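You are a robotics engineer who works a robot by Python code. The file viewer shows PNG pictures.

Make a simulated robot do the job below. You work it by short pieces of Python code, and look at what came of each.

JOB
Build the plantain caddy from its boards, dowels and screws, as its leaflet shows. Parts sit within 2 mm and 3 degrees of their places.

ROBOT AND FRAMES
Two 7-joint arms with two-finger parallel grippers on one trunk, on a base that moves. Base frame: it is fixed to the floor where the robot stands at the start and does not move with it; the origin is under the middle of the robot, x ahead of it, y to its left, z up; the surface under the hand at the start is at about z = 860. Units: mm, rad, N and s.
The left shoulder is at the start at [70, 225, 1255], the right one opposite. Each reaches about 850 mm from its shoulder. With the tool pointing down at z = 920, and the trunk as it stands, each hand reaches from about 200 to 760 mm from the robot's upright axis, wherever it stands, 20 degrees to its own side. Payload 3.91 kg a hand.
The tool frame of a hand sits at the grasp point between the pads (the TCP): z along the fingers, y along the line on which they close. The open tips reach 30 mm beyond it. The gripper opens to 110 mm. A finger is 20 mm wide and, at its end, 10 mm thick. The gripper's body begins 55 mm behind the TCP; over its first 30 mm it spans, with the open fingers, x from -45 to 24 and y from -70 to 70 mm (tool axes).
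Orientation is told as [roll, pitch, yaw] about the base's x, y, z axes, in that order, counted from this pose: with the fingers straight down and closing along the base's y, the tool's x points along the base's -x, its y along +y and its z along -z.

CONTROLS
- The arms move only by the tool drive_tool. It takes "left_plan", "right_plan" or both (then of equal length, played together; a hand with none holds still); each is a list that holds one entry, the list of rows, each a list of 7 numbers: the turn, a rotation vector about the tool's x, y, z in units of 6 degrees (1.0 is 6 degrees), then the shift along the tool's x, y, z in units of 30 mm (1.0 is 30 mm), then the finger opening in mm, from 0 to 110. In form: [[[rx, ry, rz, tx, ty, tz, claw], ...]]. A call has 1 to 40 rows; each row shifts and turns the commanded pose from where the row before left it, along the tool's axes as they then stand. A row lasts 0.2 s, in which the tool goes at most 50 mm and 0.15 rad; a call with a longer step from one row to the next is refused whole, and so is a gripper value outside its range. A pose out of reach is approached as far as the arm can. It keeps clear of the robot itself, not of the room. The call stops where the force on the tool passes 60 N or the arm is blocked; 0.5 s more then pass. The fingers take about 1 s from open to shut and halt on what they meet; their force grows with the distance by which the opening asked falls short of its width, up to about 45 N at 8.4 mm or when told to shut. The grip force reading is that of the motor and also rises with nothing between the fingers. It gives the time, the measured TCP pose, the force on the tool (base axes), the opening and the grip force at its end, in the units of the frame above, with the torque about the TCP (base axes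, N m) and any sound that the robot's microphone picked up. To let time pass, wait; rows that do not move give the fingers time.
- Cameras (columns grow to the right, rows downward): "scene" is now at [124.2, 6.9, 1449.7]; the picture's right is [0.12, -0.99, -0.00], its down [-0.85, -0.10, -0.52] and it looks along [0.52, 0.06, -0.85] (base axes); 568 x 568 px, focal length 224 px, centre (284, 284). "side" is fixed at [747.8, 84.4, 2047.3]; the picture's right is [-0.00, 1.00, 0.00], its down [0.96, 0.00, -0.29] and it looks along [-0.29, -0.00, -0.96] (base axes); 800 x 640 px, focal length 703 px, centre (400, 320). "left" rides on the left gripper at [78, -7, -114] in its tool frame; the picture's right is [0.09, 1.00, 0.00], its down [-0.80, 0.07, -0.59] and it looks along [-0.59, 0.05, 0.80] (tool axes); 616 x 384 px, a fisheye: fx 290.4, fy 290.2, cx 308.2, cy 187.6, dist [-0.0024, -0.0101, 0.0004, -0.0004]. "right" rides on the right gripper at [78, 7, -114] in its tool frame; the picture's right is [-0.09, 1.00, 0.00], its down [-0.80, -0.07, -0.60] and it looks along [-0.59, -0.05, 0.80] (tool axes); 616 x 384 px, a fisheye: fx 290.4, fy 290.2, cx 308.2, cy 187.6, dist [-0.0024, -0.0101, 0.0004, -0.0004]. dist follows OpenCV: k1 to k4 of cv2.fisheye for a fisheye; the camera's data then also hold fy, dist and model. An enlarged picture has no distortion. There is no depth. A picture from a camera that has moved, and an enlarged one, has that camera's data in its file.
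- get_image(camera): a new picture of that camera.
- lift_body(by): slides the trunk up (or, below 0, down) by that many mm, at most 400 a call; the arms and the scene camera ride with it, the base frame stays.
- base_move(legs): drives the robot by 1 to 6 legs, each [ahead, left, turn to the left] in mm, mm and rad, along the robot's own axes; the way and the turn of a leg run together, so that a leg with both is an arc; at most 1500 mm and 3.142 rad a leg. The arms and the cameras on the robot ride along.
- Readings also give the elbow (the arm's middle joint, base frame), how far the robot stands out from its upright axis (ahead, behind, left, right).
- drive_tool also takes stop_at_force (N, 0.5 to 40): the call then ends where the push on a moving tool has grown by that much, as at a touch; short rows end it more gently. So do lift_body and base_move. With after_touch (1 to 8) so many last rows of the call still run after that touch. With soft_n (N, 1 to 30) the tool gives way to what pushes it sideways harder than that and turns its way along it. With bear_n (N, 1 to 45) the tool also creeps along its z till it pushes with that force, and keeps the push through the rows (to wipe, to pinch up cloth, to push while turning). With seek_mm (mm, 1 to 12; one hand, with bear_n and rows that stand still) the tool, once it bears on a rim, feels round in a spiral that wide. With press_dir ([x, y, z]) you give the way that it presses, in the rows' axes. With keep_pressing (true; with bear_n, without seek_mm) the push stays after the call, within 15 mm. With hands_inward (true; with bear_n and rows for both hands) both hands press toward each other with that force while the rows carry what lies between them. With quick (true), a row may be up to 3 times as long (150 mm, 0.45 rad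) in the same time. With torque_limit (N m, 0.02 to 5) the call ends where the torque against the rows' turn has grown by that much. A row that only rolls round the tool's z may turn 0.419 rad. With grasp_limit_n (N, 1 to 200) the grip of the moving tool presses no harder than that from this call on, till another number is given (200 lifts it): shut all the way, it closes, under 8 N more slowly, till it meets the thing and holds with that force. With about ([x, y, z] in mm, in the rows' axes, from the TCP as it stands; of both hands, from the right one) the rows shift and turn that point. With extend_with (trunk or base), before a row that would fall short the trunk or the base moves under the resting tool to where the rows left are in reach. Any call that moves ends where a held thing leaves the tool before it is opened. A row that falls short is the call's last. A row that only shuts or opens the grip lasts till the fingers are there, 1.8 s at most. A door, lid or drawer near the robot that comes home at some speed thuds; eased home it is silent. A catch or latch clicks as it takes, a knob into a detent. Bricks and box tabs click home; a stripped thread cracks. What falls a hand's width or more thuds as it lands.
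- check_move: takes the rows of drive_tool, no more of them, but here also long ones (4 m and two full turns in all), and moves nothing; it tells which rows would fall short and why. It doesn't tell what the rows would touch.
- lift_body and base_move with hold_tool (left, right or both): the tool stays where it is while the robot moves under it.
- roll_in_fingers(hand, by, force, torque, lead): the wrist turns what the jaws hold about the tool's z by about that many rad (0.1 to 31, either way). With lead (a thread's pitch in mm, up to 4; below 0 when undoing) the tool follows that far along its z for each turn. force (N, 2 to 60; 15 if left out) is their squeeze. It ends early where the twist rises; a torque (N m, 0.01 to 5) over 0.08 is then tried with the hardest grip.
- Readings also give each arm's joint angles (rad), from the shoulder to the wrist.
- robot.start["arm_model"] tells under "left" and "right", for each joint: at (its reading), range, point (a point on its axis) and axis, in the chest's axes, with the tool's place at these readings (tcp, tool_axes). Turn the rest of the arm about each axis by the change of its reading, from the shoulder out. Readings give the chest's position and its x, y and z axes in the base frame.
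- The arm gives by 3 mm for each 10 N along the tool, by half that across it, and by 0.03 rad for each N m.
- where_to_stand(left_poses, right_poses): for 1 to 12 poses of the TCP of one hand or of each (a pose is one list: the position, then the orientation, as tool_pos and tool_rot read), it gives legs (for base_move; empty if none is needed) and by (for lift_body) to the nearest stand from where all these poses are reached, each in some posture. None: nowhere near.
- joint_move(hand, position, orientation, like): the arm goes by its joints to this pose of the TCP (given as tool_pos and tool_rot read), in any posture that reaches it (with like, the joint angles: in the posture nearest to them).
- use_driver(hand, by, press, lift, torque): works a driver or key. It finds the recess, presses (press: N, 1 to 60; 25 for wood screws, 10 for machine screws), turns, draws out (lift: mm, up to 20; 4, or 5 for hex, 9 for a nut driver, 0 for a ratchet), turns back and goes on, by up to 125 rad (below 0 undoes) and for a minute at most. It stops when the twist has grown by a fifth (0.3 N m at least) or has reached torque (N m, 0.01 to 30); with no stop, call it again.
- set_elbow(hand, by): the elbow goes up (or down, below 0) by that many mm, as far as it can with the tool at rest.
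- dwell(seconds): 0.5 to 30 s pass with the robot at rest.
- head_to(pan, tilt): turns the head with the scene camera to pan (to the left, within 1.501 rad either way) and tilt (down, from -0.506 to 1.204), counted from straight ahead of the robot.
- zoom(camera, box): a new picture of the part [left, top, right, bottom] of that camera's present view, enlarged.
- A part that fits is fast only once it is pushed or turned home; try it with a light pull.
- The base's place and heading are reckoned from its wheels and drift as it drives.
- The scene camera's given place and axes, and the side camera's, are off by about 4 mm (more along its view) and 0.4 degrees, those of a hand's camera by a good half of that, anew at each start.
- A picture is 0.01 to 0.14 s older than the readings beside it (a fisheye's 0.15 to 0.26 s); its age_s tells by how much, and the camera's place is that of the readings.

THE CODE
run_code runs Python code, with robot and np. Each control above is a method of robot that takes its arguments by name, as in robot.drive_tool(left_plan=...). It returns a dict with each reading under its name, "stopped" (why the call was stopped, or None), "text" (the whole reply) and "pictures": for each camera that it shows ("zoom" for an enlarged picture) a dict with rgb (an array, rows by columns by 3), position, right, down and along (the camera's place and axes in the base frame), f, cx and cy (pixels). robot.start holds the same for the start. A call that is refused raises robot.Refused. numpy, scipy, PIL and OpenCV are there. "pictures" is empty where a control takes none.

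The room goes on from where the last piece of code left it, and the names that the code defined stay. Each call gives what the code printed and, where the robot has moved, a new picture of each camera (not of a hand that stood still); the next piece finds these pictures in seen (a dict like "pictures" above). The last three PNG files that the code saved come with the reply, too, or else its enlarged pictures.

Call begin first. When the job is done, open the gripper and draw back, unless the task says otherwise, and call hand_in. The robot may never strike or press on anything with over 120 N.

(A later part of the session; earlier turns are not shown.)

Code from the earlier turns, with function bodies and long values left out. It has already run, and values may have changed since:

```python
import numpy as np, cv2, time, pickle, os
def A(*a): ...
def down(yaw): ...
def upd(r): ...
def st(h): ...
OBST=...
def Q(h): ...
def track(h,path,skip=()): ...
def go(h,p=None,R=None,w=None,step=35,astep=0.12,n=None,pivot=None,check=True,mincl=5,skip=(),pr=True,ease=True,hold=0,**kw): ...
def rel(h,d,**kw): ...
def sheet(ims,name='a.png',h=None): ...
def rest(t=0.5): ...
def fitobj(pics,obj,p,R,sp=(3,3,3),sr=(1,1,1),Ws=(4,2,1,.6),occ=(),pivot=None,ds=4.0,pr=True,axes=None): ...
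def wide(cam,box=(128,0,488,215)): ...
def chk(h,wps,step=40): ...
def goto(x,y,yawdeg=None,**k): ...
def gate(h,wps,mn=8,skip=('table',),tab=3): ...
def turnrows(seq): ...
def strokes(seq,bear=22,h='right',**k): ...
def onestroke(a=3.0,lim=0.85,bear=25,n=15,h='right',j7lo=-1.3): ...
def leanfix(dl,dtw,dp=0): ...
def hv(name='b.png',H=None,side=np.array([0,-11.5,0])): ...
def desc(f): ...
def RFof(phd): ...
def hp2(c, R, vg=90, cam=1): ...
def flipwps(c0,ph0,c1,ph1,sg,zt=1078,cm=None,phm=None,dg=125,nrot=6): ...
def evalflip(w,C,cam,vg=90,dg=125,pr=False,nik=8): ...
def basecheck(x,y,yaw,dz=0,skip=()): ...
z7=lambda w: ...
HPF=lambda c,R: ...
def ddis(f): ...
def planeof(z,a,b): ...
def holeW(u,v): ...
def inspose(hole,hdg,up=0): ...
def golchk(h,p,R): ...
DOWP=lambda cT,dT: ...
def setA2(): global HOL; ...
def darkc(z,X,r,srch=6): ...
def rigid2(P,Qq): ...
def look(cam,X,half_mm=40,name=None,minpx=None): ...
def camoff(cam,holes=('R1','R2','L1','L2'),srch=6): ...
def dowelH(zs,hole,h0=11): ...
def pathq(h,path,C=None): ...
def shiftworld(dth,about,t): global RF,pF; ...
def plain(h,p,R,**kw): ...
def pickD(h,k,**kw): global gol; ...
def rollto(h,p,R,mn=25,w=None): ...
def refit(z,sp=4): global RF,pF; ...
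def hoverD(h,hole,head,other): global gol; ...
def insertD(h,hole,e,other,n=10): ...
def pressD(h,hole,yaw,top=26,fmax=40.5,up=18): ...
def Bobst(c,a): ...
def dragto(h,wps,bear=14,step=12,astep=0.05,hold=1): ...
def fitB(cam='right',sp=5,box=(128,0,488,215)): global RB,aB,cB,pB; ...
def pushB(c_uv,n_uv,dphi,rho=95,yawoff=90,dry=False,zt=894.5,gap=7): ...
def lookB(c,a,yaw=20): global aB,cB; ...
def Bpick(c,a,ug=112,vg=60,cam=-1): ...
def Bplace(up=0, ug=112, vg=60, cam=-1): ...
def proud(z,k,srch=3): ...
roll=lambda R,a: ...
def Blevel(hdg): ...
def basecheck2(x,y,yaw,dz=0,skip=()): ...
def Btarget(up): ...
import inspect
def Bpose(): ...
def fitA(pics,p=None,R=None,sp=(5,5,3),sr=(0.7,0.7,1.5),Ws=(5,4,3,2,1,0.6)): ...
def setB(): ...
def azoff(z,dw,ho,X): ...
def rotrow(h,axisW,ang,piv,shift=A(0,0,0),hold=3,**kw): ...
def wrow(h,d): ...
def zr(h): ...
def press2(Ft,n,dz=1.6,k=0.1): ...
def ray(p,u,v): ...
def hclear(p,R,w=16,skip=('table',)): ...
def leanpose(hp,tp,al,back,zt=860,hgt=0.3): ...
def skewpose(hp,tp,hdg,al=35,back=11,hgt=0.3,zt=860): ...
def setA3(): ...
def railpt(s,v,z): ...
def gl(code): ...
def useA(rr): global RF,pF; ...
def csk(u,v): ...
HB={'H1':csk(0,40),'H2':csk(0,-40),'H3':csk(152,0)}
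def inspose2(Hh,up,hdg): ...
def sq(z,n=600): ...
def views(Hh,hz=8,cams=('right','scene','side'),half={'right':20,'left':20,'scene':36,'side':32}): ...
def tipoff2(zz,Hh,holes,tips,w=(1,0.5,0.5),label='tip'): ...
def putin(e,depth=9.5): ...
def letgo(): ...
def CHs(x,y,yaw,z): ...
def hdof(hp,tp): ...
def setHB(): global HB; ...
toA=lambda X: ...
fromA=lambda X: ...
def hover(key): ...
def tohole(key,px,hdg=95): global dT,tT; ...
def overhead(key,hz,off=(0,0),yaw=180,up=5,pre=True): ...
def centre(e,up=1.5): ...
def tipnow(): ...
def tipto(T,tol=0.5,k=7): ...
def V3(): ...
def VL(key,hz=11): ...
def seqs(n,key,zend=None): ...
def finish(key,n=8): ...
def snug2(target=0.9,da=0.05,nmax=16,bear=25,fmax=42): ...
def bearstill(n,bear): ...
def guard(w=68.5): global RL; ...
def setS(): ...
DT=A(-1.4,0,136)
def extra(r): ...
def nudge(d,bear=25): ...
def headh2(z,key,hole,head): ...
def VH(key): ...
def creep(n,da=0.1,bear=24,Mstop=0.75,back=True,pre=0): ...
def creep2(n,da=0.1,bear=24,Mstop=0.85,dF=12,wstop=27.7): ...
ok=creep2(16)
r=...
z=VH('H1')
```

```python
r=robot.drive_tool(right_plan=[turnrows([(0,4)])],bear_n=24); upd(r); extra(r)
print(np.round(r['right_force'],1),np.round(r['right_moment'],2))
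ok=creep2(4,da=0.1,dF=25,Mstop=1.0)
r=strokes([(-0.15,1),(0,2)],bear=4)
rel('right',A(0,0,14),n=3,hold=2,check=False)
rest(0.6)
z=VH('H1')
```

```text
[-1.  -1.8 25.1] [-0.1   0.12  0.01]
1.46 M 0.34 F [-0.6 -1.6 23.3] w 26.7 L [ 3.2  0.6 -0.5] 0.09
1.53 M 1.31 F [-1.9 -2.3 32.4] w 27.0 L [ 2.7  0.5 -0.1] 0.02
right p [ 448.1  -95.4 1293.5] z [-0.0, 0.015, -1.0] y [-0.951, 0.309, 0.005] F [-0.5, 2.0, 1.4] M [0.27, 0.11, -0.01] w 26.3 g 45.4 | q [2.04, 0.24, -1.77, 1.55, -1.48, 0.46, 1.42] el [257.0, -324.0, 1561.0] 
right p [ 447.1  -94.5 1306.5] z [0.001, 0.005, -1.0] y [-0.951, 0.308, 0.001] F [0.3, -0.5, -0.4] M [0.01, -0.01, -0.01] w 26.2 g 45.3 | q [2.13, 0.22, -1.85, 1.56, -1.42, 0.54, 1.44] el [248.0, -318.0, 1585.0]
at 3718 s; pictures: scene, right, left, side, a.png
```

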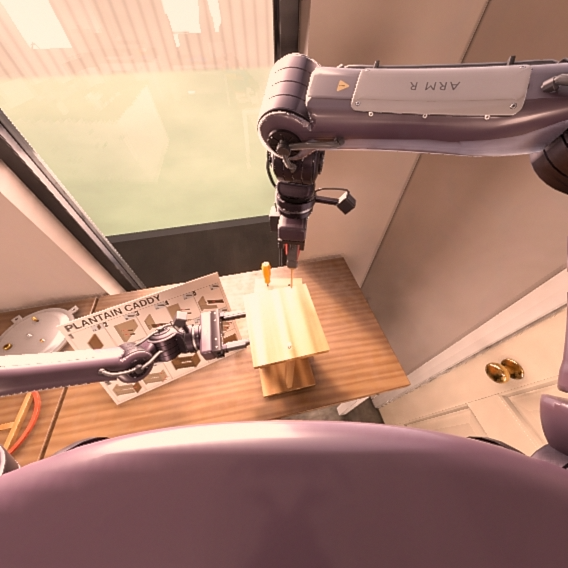

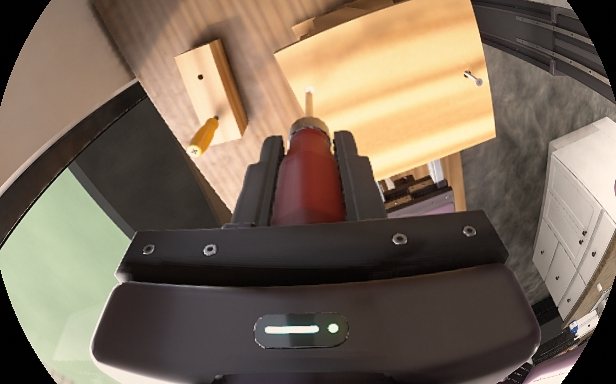

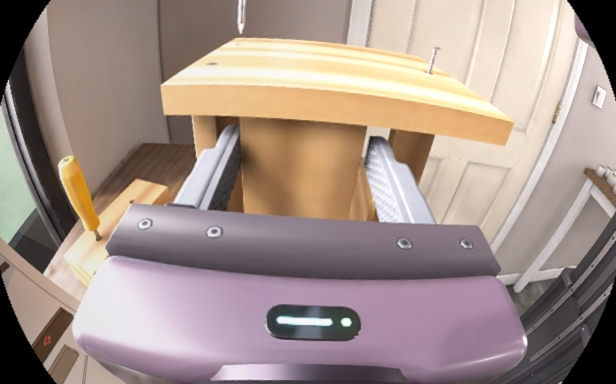

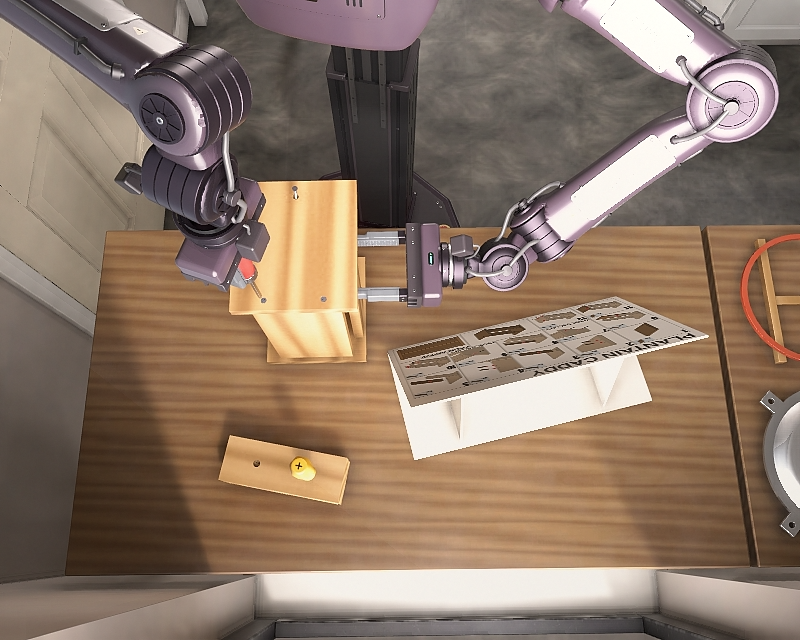

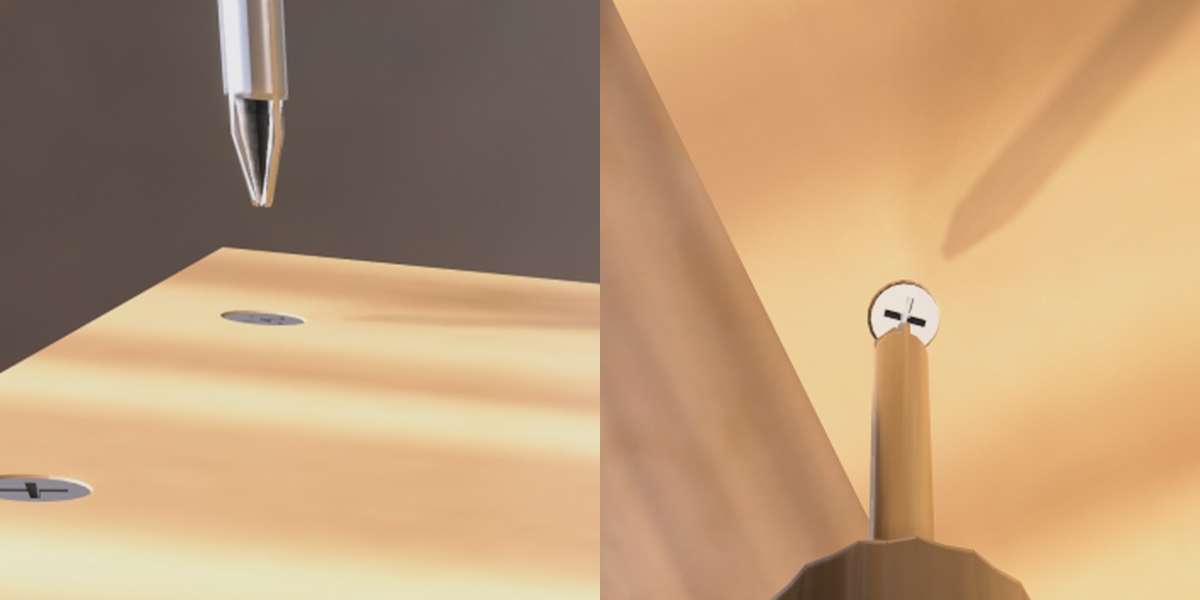

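```python
print(tipnow(), HB, list(OBST.keys()))
OBST.pop('s1',None)
r=rel('right',A(0,0,38),n=3,hold=1,check=False)
print(tipnow())
st()
import inspect
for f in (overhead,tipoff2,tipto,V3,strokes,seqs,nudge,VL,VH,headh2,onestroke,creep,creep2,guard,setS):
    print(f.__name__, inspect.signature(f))
```

```text
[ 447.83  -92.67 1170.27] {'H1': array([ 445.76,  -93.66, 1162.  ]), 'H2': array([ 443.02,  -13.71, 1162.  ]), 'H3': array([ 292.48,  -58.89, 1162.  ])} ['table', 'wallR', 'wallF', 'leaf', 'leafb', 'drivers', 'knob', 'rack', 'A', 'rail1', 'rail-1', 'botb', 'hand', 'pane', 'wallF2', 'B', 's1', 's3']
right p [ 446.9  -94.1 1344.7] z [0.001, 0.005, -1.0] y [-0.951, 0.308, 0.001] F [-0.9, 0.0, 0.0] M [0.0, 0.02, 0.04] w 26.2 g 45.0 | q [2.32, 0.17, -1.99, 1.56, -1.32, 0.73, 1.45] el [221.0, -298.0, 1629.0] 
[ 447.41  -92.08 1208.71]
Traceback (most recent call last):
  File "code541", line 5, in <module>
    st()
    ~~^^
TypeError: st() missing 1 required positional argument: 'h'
at 3719 s; pictures: scene, right, left, side
```

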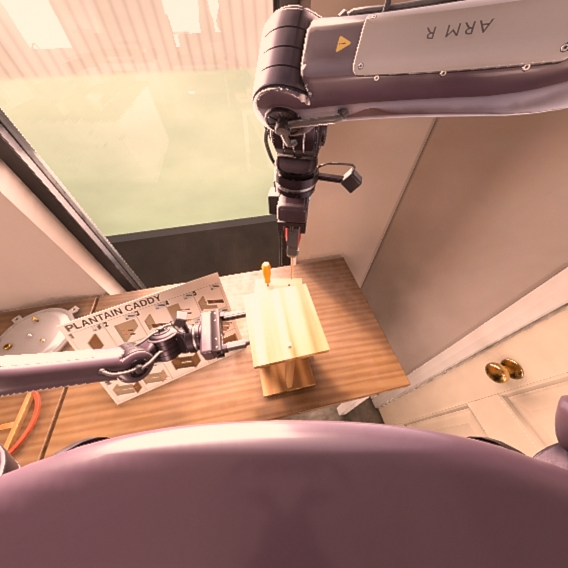

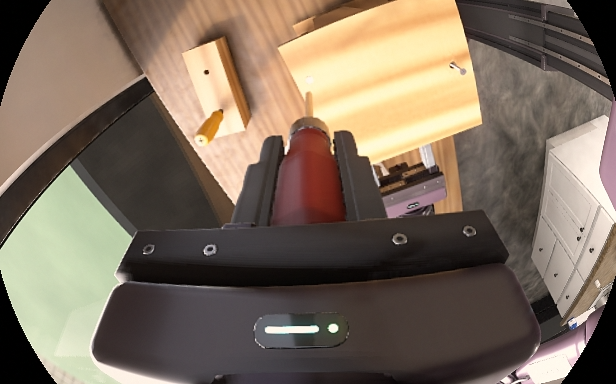

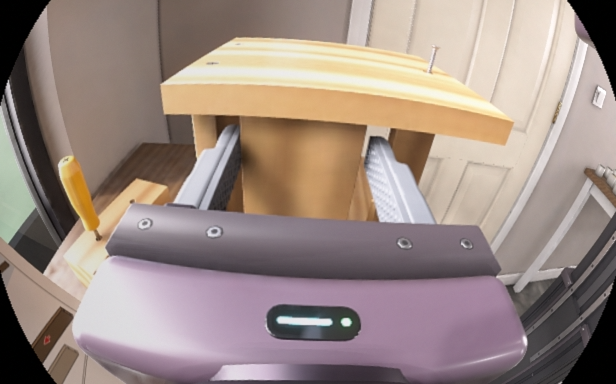

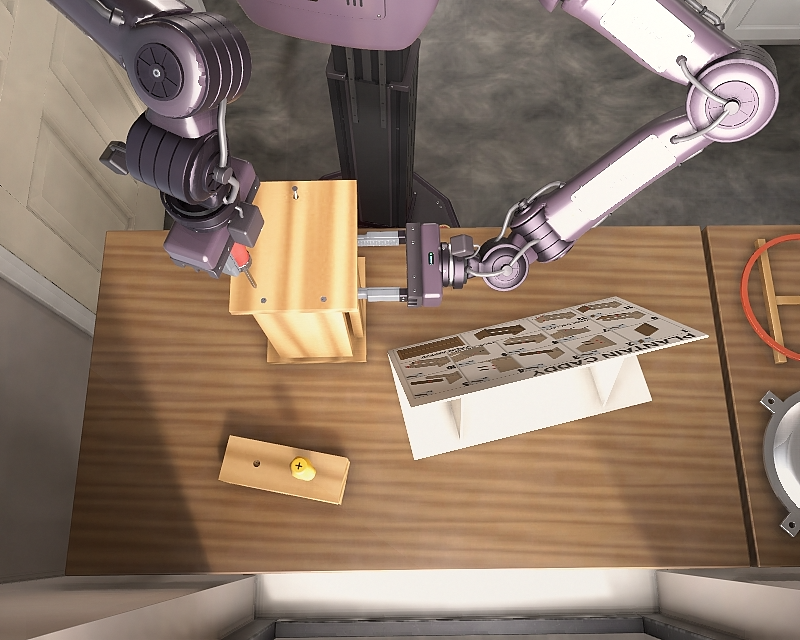

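```python
import inspect
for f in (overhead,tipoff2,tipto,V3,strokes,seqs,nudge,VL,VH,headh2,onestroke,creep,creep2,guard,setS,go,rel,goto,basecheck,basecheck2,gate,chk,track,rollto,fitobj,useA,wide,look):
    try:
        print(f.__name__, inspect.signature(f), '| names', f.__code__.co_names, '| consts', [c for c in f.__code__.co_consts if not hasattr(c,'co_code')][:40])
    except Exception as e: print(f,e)
st('left'); st('right')
```

```text
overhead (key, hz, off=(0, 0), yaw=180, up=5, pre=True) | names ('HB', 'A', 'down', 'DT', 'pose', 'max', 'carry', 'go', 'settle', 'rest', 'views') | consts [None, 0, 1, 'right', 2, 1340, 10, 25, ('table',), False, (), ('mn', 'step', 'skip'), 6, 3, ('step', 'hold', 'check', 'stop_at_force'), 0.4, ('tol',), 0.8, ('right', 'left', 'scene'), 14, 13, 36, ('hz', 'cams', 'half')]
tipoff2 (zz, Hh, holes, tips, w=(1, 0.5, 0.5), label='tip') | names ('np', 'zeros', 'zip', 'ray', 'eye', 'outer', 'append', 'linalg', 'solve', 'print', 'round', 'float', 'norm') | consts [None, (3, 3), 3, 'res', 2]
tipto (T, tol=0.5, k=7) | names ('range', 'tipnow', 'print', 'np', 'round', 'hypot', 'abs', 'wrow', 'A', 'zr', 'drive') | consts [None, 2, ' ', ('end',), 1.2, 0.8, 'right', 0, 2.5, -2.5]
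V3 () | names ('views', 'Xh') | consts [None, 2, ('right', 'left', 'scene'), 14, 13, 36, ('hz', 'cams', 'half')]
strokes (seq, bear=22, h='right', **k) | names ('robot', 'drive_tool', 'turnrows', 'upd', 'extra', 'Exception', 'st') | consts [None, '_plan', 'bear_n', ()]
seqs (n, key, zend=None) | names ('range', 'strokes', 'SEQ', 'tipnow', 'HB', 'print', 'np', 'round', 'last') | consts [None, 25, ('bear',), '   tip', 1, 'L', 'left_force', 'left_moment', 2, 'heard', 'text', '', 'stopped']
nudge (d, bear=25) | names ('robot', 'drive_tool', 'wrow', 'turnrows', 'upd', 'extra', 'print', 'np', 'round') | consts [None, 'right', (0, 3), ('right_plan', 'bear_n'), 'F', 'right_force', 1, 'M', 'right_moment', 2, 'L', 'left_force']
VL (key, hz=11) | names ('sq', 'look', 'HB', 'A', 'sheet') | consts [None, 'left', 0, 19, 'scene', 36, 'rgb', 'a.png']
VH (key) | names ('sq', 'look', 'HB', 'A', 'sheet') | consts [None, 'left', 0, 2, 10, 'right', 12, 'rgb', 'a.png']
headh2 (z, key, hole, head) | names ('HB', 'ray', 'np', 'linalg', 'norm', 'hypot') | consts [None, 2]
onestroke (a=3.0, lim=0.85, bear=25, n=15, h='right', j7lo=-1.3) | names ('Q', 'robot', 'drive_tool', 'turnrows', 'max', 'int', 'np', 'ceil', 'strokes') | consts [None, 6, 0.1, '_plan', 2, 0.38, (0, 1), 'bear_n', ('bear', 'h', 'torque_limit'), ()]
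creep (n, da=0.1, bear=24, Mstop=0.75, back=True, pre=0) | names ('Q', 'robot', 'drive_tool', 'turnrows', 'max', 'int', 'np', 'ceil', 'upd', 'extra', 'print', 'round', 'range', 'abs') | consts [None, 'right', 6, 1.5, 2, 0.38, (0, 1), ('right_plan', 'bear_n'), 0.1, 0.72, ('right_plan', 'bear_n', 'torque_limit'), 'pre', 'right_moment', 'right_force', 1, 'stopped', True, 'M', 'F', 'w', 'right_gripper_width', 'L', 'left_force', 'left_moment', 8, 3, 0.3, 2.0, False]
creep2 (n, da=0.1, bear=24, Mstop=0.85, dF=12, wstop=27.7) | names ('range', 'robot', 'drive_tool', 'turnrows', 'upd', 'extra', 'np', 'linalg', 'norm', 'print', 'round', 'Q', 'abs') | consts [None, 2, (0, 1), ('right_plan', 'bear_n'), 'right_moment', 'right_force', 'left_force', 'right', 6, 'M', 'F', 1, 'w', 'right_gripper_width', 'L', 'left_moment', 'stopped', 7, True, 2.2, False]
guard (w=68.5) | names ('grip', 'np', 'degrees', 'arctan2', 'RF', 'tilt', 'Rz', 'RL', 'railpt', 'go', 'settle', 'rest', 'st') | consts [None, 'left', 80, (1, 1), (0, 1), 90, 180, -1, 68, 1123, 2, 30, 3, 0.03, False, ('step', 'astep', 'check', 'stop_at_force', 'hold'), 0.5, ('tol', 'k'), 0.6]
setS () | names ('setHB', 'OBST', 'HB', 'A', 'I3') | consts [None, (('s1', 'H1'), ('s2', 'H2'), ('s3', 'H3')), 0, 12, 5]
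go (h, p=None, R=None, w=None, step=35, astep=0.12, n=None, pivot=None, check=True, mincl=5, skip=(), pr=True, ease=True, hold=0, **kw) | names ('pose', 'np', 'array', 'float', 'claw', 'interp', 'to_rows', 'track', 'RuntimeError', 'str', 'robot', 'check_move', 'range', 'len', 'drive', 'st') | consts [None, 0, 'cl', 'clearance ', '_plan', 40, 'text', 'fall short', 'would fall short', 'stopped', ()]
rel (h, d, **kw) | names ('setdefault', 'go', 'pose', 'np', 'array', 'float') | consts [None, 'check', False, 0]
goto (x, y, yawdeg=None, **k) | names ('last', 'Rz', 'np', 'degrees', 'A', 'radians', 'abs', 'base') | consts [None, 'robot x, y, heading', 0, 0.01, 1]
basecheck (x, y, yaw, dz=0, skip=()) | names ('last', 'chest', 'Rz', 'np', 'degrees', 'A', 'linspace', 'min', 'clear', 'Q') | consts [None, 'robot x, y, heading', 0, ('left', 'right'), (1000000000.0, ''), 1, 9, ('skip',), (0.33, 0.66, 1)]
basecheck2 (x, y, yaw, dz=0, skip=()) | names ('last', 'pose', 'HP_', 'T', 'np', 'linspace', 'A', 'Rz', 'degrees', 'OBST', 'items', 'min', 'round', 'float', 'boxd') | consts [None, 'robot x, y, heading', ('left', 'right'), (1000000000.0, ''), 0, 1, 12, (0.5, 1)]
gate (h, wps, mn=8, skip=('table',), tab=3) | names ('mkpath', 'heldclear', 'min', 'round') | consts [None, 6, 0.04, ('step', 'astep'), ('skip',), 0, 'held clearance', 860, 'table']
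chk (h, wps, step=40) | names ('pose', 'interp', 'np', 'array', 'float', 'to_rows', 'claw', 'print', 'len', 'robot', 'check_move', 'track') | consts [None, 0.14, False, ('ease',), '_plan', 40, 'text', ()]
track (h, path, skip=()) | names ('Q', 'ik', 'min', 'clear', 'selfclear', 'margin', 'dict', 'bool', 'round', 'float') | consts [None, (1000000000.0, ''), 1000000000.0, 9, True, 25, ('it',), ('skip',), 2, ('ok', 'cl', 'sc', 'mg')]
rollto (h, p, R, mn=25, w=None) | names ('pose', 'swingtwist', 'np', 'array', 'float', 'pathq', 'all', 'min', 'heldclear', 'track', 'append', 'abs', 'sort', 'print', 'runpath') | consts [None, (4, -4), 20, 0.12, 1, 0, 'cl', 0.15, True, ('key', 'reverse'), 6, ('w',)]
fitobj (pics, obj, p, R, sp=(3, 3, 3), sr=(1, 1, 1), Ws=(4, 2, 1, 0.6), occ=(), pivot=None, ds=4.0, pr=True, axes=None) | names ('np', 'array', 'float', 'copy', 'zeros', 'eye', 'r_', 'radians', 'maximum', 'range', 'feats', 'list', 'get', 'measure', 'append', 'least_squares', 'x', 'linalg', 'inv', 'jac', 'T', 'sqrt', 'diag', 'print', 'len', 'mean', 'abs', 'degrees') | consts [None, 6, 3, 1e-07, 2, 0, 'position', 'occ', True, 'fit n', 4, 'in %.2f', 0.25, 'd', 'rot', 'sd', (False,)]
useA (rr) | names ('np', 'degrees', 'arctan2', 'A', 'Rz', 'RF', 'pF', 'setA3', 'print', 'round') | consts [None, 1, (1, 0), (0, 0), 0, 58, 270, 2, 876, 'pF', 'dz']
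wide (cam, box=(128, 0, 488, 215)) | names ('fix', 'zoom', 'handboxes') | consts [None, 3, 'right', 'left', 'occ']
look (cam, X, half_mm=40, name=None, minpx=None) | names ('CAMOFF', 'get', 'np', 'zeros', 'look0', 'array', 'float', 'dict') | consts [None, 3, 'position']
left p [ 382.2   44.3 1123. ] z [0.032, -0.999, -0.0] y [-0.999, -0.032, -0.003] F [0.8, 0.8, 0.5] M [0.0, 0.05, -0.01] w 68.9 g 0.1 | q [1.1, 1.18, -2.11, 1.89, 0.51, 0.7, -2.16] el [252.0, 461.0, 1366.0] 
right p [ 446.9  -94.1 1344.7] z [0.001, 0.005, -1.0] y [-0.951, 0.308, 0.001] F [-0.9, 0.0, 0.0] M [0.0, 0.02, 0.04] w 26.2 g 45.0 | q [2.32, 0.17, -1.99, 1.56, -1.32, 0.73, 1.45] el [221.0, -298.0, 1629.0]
at 3719 s; pictures: none, as the robot has not moved
```

```python
for yw in (200,185,170,150):
    Rt=down(yw); Tt=HB['H3']+A(0,0,22.5+5); pt=Tt-Rt@DT
    print(yw, pt.round(1))
    chk('right',[(A(pt[0],pt[1],1345),Rt),(pt,Rt)])
```

```text
200 [ 293.8  -58.4 1325.5]
17 every row is in reach {'ok': True, 'cl': (194, 's317'), 'sc': 41, 'mg': 0.17}
185 [ 293.9  -58.8 1325.5]
16 every row is in reach {'ok': True, 'cl': (194, 's317'), 'sc': 41, 'mg': 0.17}
170 [ 293.9  -59.1 1325.5]
14 every row is in reach {'ok': True, 'cl': (194, 's317'), 'sc': 42, 'mg': 0.17}
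150 [ 293.7  -59.6 1325.5]
11 every row is in reach {'ok': True, 'cl': (194, 's317'), 'sc': 43, 'mg': 0.17}
at 3719 s; pictures: scene, side
```

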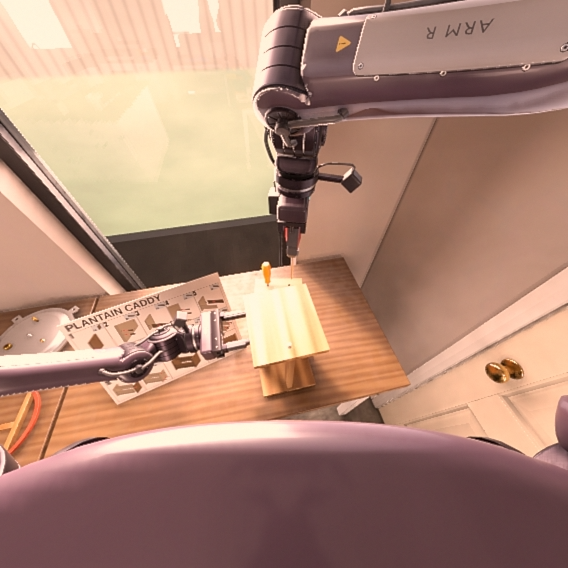

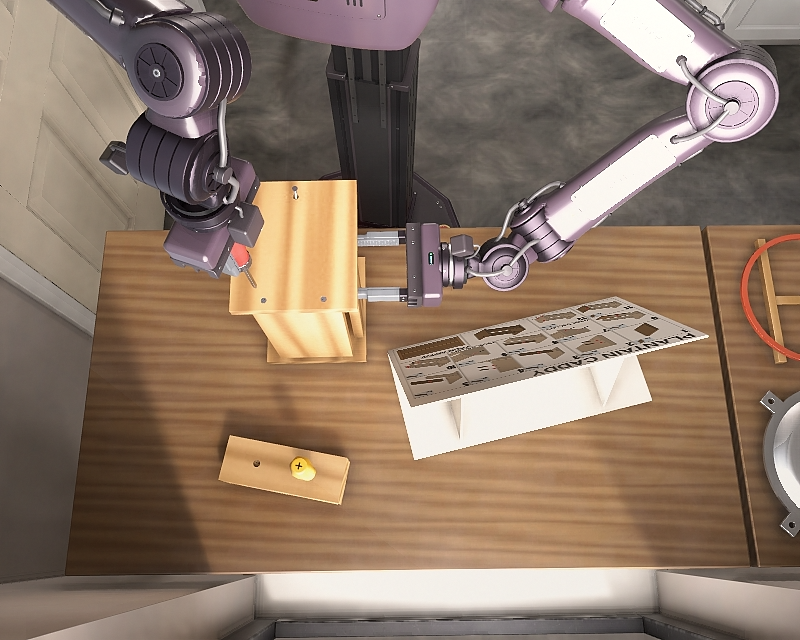

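```python
zz,Xh=overhead('H3',23.5,(0,1),yaw=185)
print(Xh,tipnow()); st('right'); st('left')
```

```text
gate ([(21, 's3'), (45, 'B'), (61, 'botb')], 1207)
right p [ 292.9  -57.3 1344.4] z [0.003, -0.001, -1.0] y [0.086, -0.996, 0.001] F [-0.1, 0.4, -0.6] M [0.01, 0.0, 0.01] w 26.2 g 45.1 | q [2.63, 0.29, -1.92, 2.15, -0.95, 0.82, 0.09] el [142.0, -322.0, 1684.0] 
right p [ 294.9  -59.1 1326.4] z [0.003, -0.001, -1.0] y [0.084, -0.996, 0.001] F [0.0, -0.5, -1.3] M [0.04, 0.03, -0.01] w 26.2 g 45.0 | q [2.59, 0.28, -1.94, 2.16, -0.93, 0.77, 0.1] el [153.0, -320.0, 1680.0] 
right p [ 295.7  -57.6 1324.2] z [-0.001, 0.003, -1.0] y [0.085, -0.996, -0.003] F [-0.2, 1.1, -1.4] M [0.0, -0.02, 0.0] w 26.2 g 44.7 | q [2.58, 0.28, -1.94, 2.16, -0.93, 0.76, 0.1] el [156.0, -320.0, 1679.0] 
[ 292.48  -57.89 1185.5 ] [ 293.16  -57.03 1188.73]
right p [ 294.75  -57.37 1324.73] z [-0.001, 0.003, -1.0] y [0.085, -0.996, -0.003] F [0.5, 0.0, -0.1] M [-0.01, -0.01, 0.01] w 26.2 g 44.7 | q [2.58, 0.28, -1.94, 2.16, -0.93, 0.76, 0.1] el [156.0, -320.0, 1679.0] 
left p [ 382.1    43.28 1122.64] z [0.036, -0.999, -0.001] y [-0.999, -0.036, -0.002] F [0.2, -0.6, 0.2] M [-0.03, -0.01, -0.02] w 68.9 g 0.1 | q [1.1, 1.18, -2.11, 1.89, 0.51, 0.7, -2.16] el [256.0, 464.0, 1365.0]
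at 3730 s; pictures: scene, right, left, side, a.png
```

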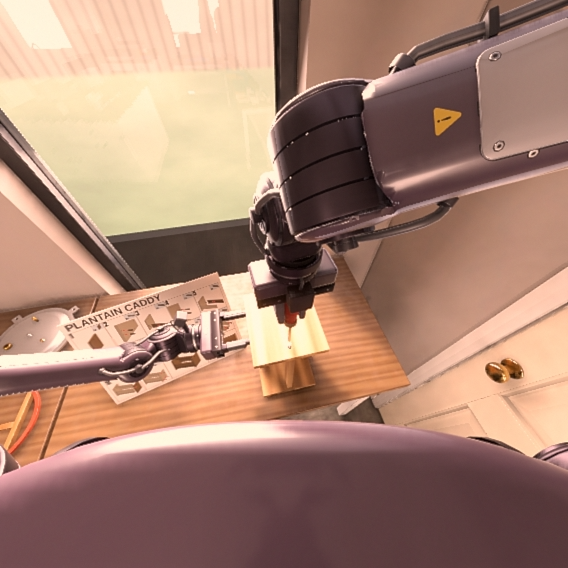

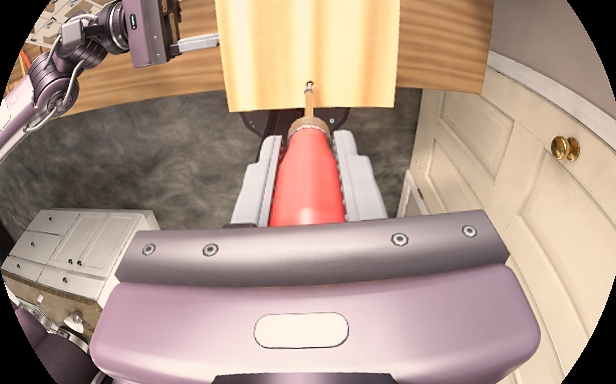

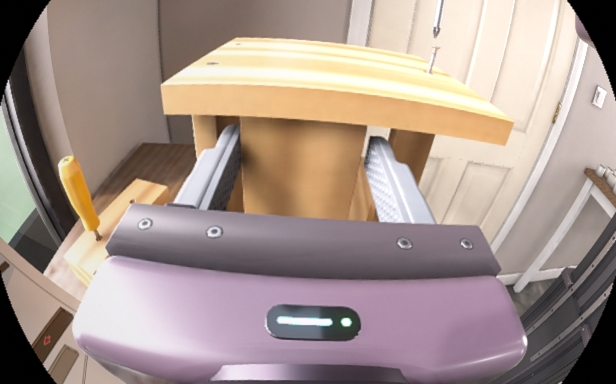

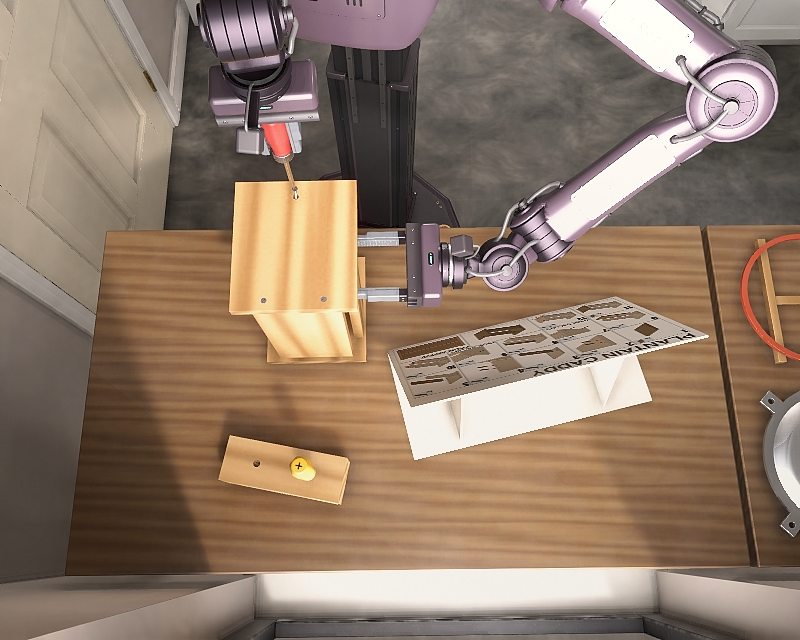

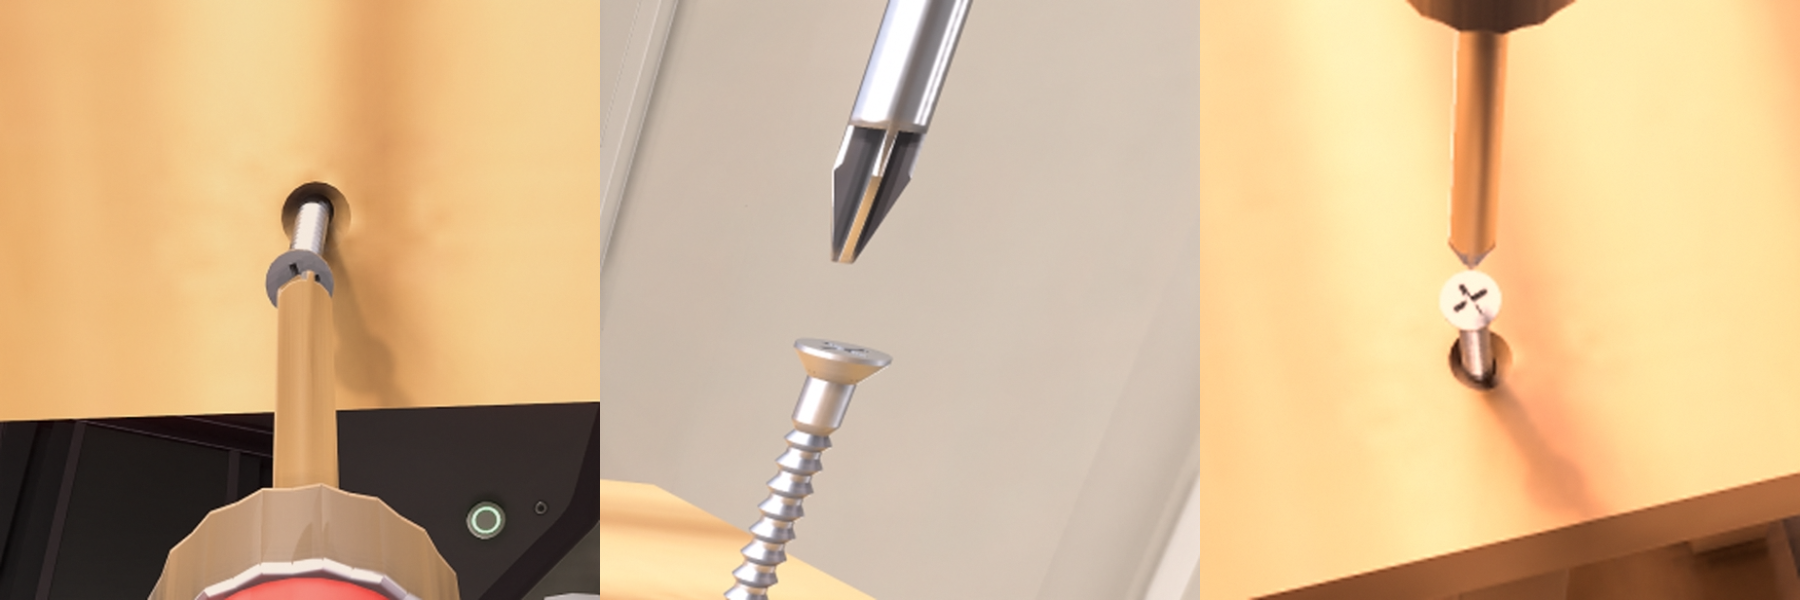

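```python
e=tipoff2(zz,Xh,[(300,281),(243,349),(271,298)],[(308,271),(242,262),(271,268)],w=(1,1,0.5))
Th=tipnow()-e; print(Th)
tipto(Th+A(0,0,2.5))
zz=V3()
```

```text
tip [ 2.35 -0.66  5.66] res [0.56, 0.35, 0.91]
[ 290.81  -56.37 1183.07]
[ 2.35 -0.66  3.16] [ 1.89 -0.63 -1.07] [0.29 0.47 2.63] [-1.18  0.15  0.33] [ 0.19  0.87 -0.17] [-0.28 -1.75  0.23] [ 0.32  0.05 -0.57]
at 3736 s; pictures: scene, right, side, a.png
```

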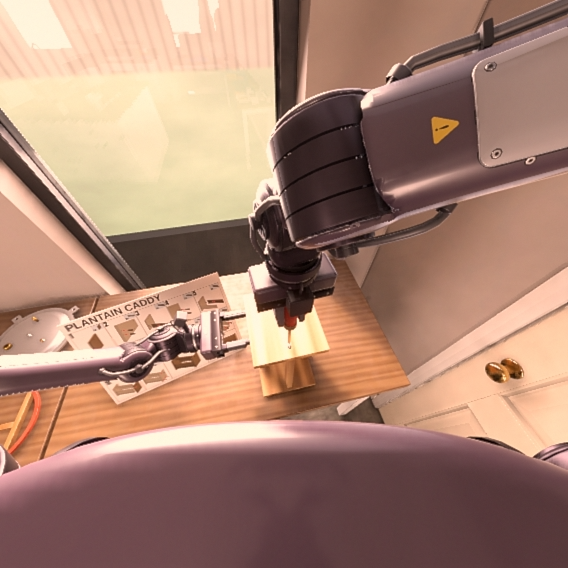

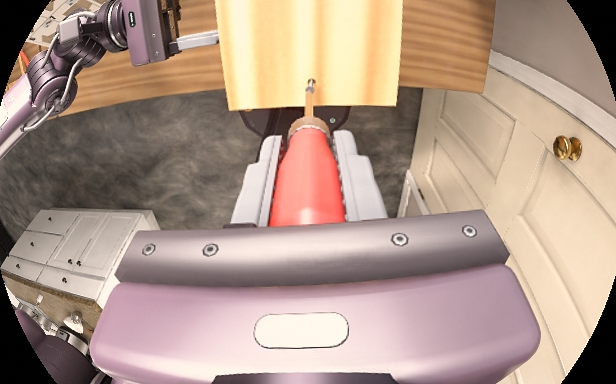

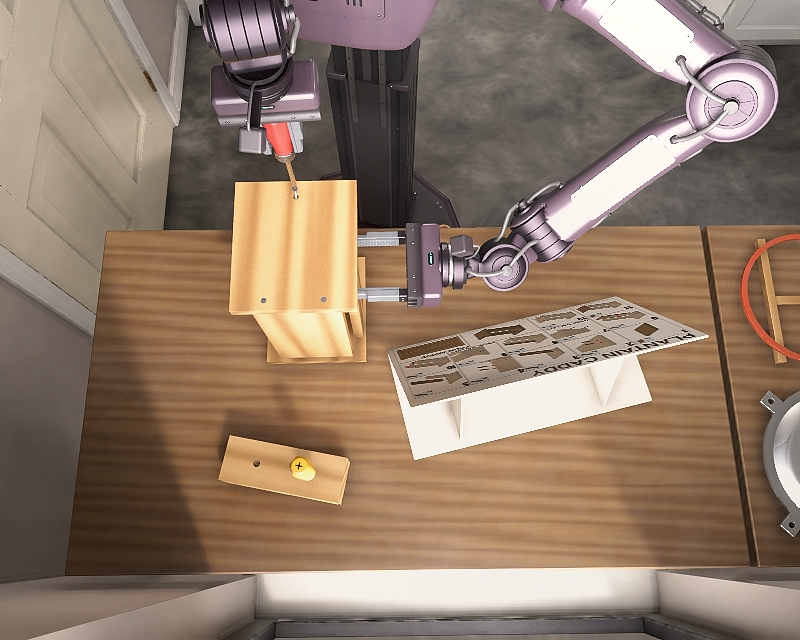

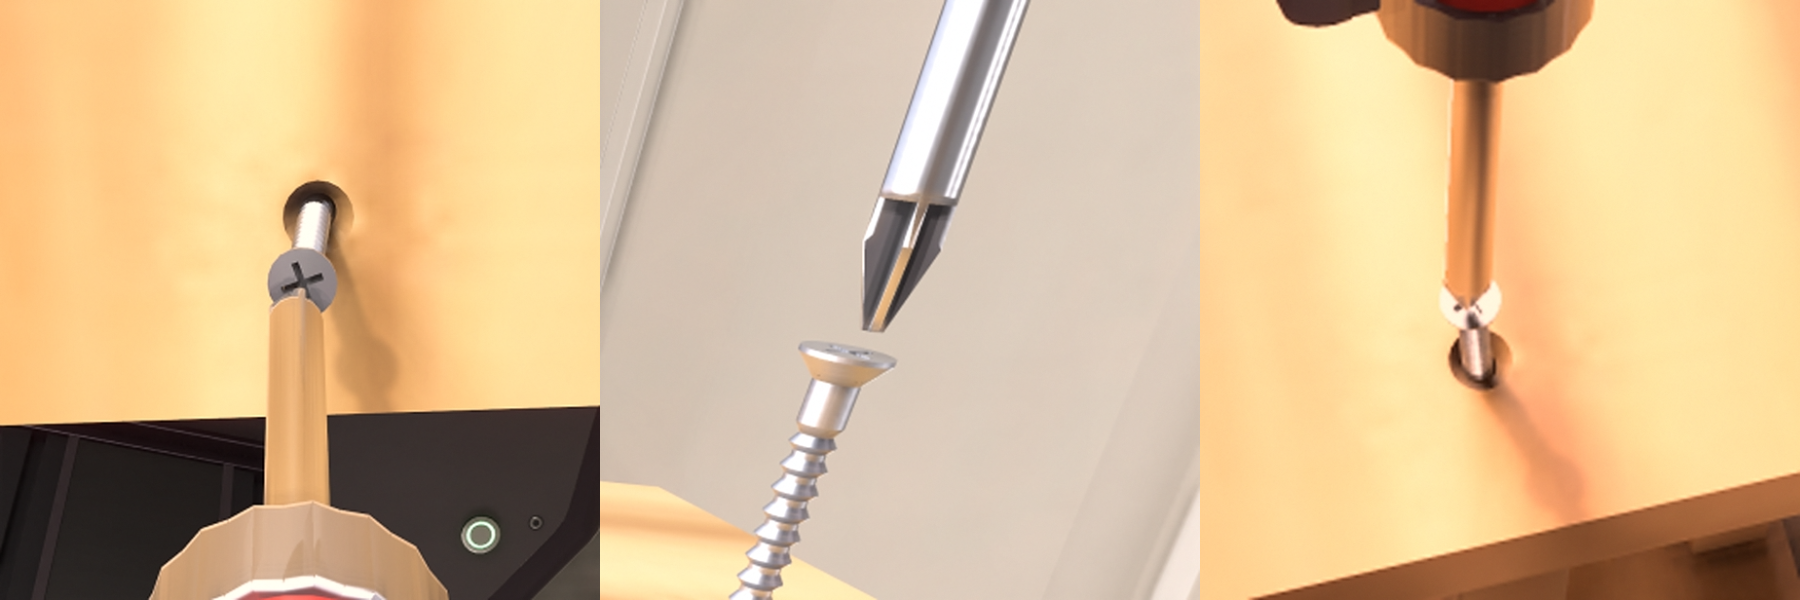

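```python
e=tipoff2(zz,Xh,[(302,280),(247,353),(271,298)],[(301,290),(273,330),(268,308)],w=(1,1,0.3))
Th=tipnow()-e; print(Th)
rel('right',A(0,0,3),n=1,hold=1,check=False)
Rt=down(201); go('right',Th+A(0,0,5)-Rt@DT,Rt,n=3,hold=2,check=False)
tipto(Th+A(0,0,3.0))
zz=V3()
```

```text
tip [-1.07  0.33  1.6 ] res [0.5, 0.34, 0.87]
[ 291.2   -56.57 1183.73]
right p [ 292.2  -56.7 1323.9] z [0.001, 0.003, -1.0] y [0.085, -0.996, -0.003] F [-0.3, -0.1, -0.7] M [0.03, 0.02, 0.0] w 26.2 g 45.6 | q [2.57, 0.28, -1.92, 2.17, -0.94, 0.76, 0.11] el [153.0, -321.0, 1676.0] 
right p [ 293.   -56.9 1325.2] z [-0.005, -0.002, -1.0] y [0.361, -0.932, -0.0] F [-0.2, 0.1, -1.5] M [0.03, -0.01, 0.01] w 26.2 g 44.4 | q [2.61, 0.27, -1.96, 2.16, -0.89, 0.78, -0.16] el [148.0, -310.0, 1683.0] 
[-0.14 -1.08  2.48] [-1.14  1.07 -0.32] [ 0.46 -0.13  1.48] [-1.04  0.07 -1.02] [1.96 0.47 1.28] [-1.14  1.87 -0.22] [ 0.76 -1.03  0.58]
at 3745 s; pictures: scene, right, side, a.png
```

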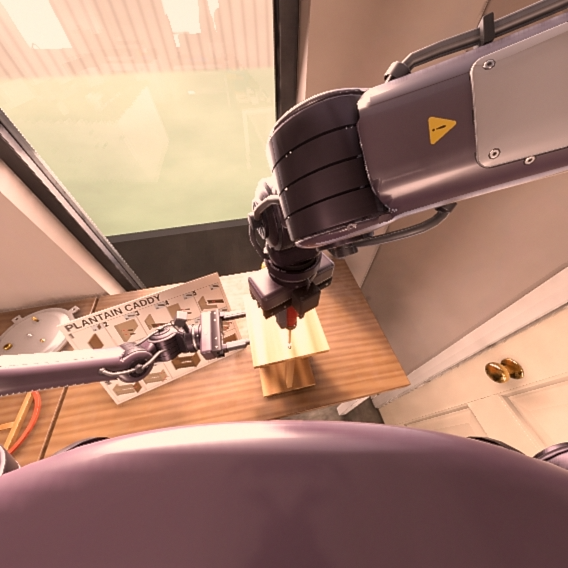

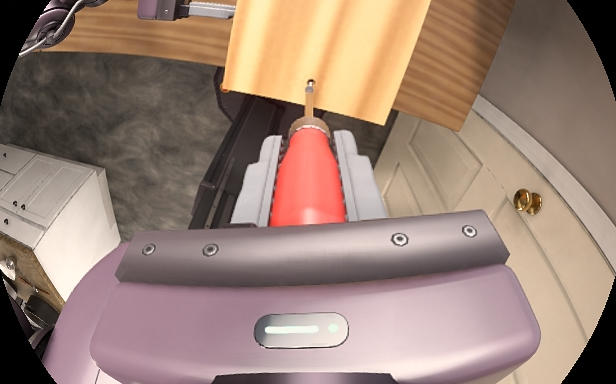

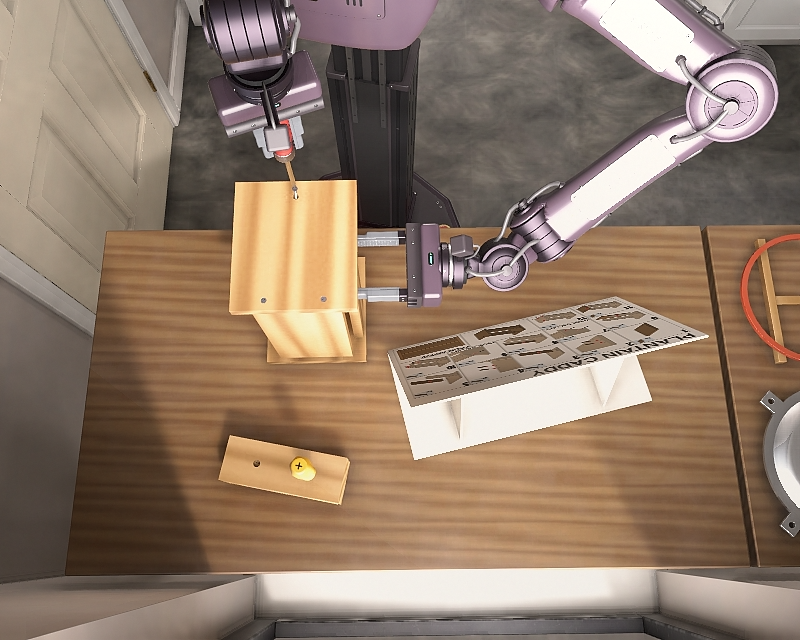

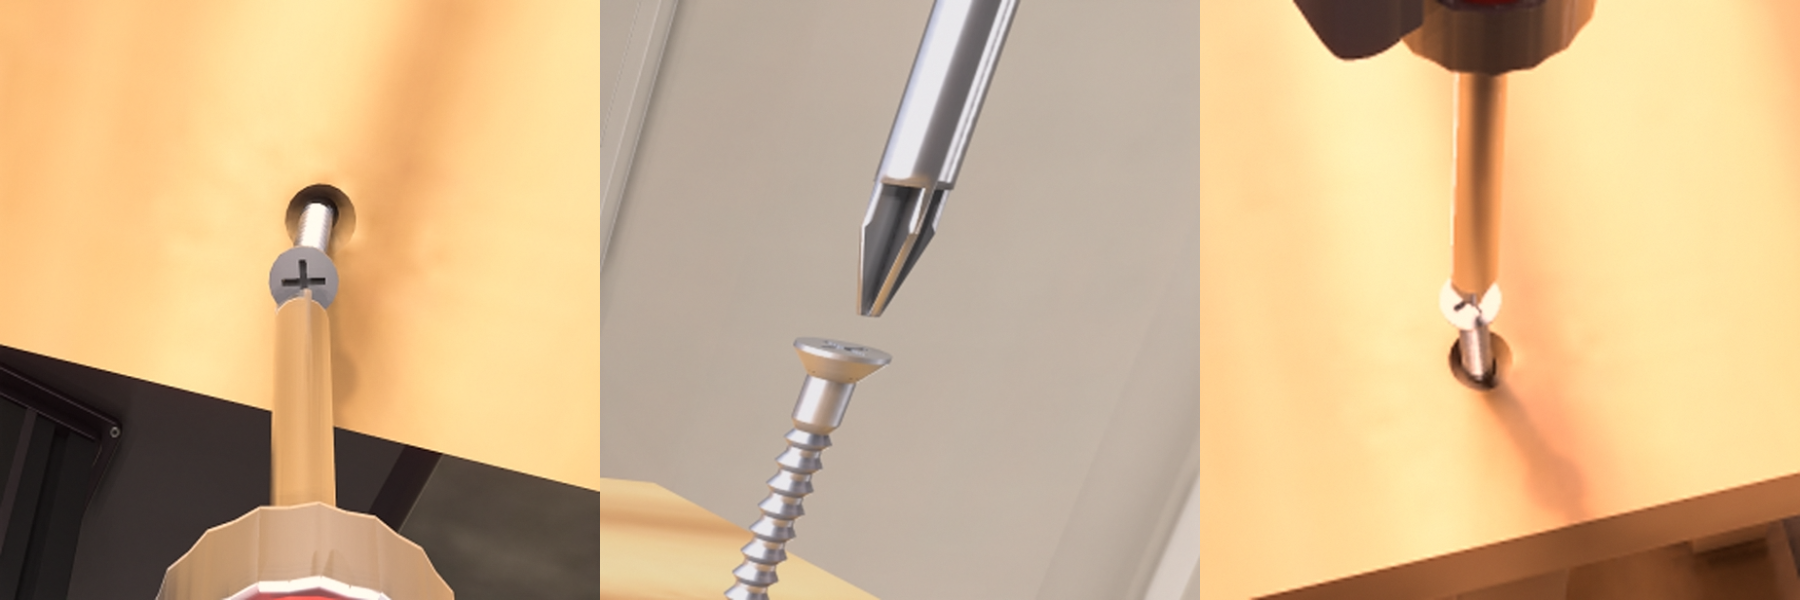

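```python
e=tipoff2(zz,Xh,[(304,280),(243,349),(271,298)],[(307,289),(269,316),(274,302)],w=(1,1,0.3))
print(tipnow())
Th=tipnow()-e; print(Th)
tipto(Th+A(0,0,2.0),tol=0.6,k=9)
zz=V3(); print(tipnow()-Th)
```

```text
tip [-0.81 -0.2   2.26] res [0.64, 0.49, 0.68]
[ 290.42  -57.13 1185.59]
[ 291.23  -56.93 1183.33]
[-0.81 -0.2   0.26] [ 0.03 -0.97  1.38] [ 0.03  1.13 -1.12] [ 0.13  0.63 -0.62] [0.43 0.03 0.68] 
[-0.07 -0.2   2.83]
at 3750 s; pictures: scene, left, side, a.png
```

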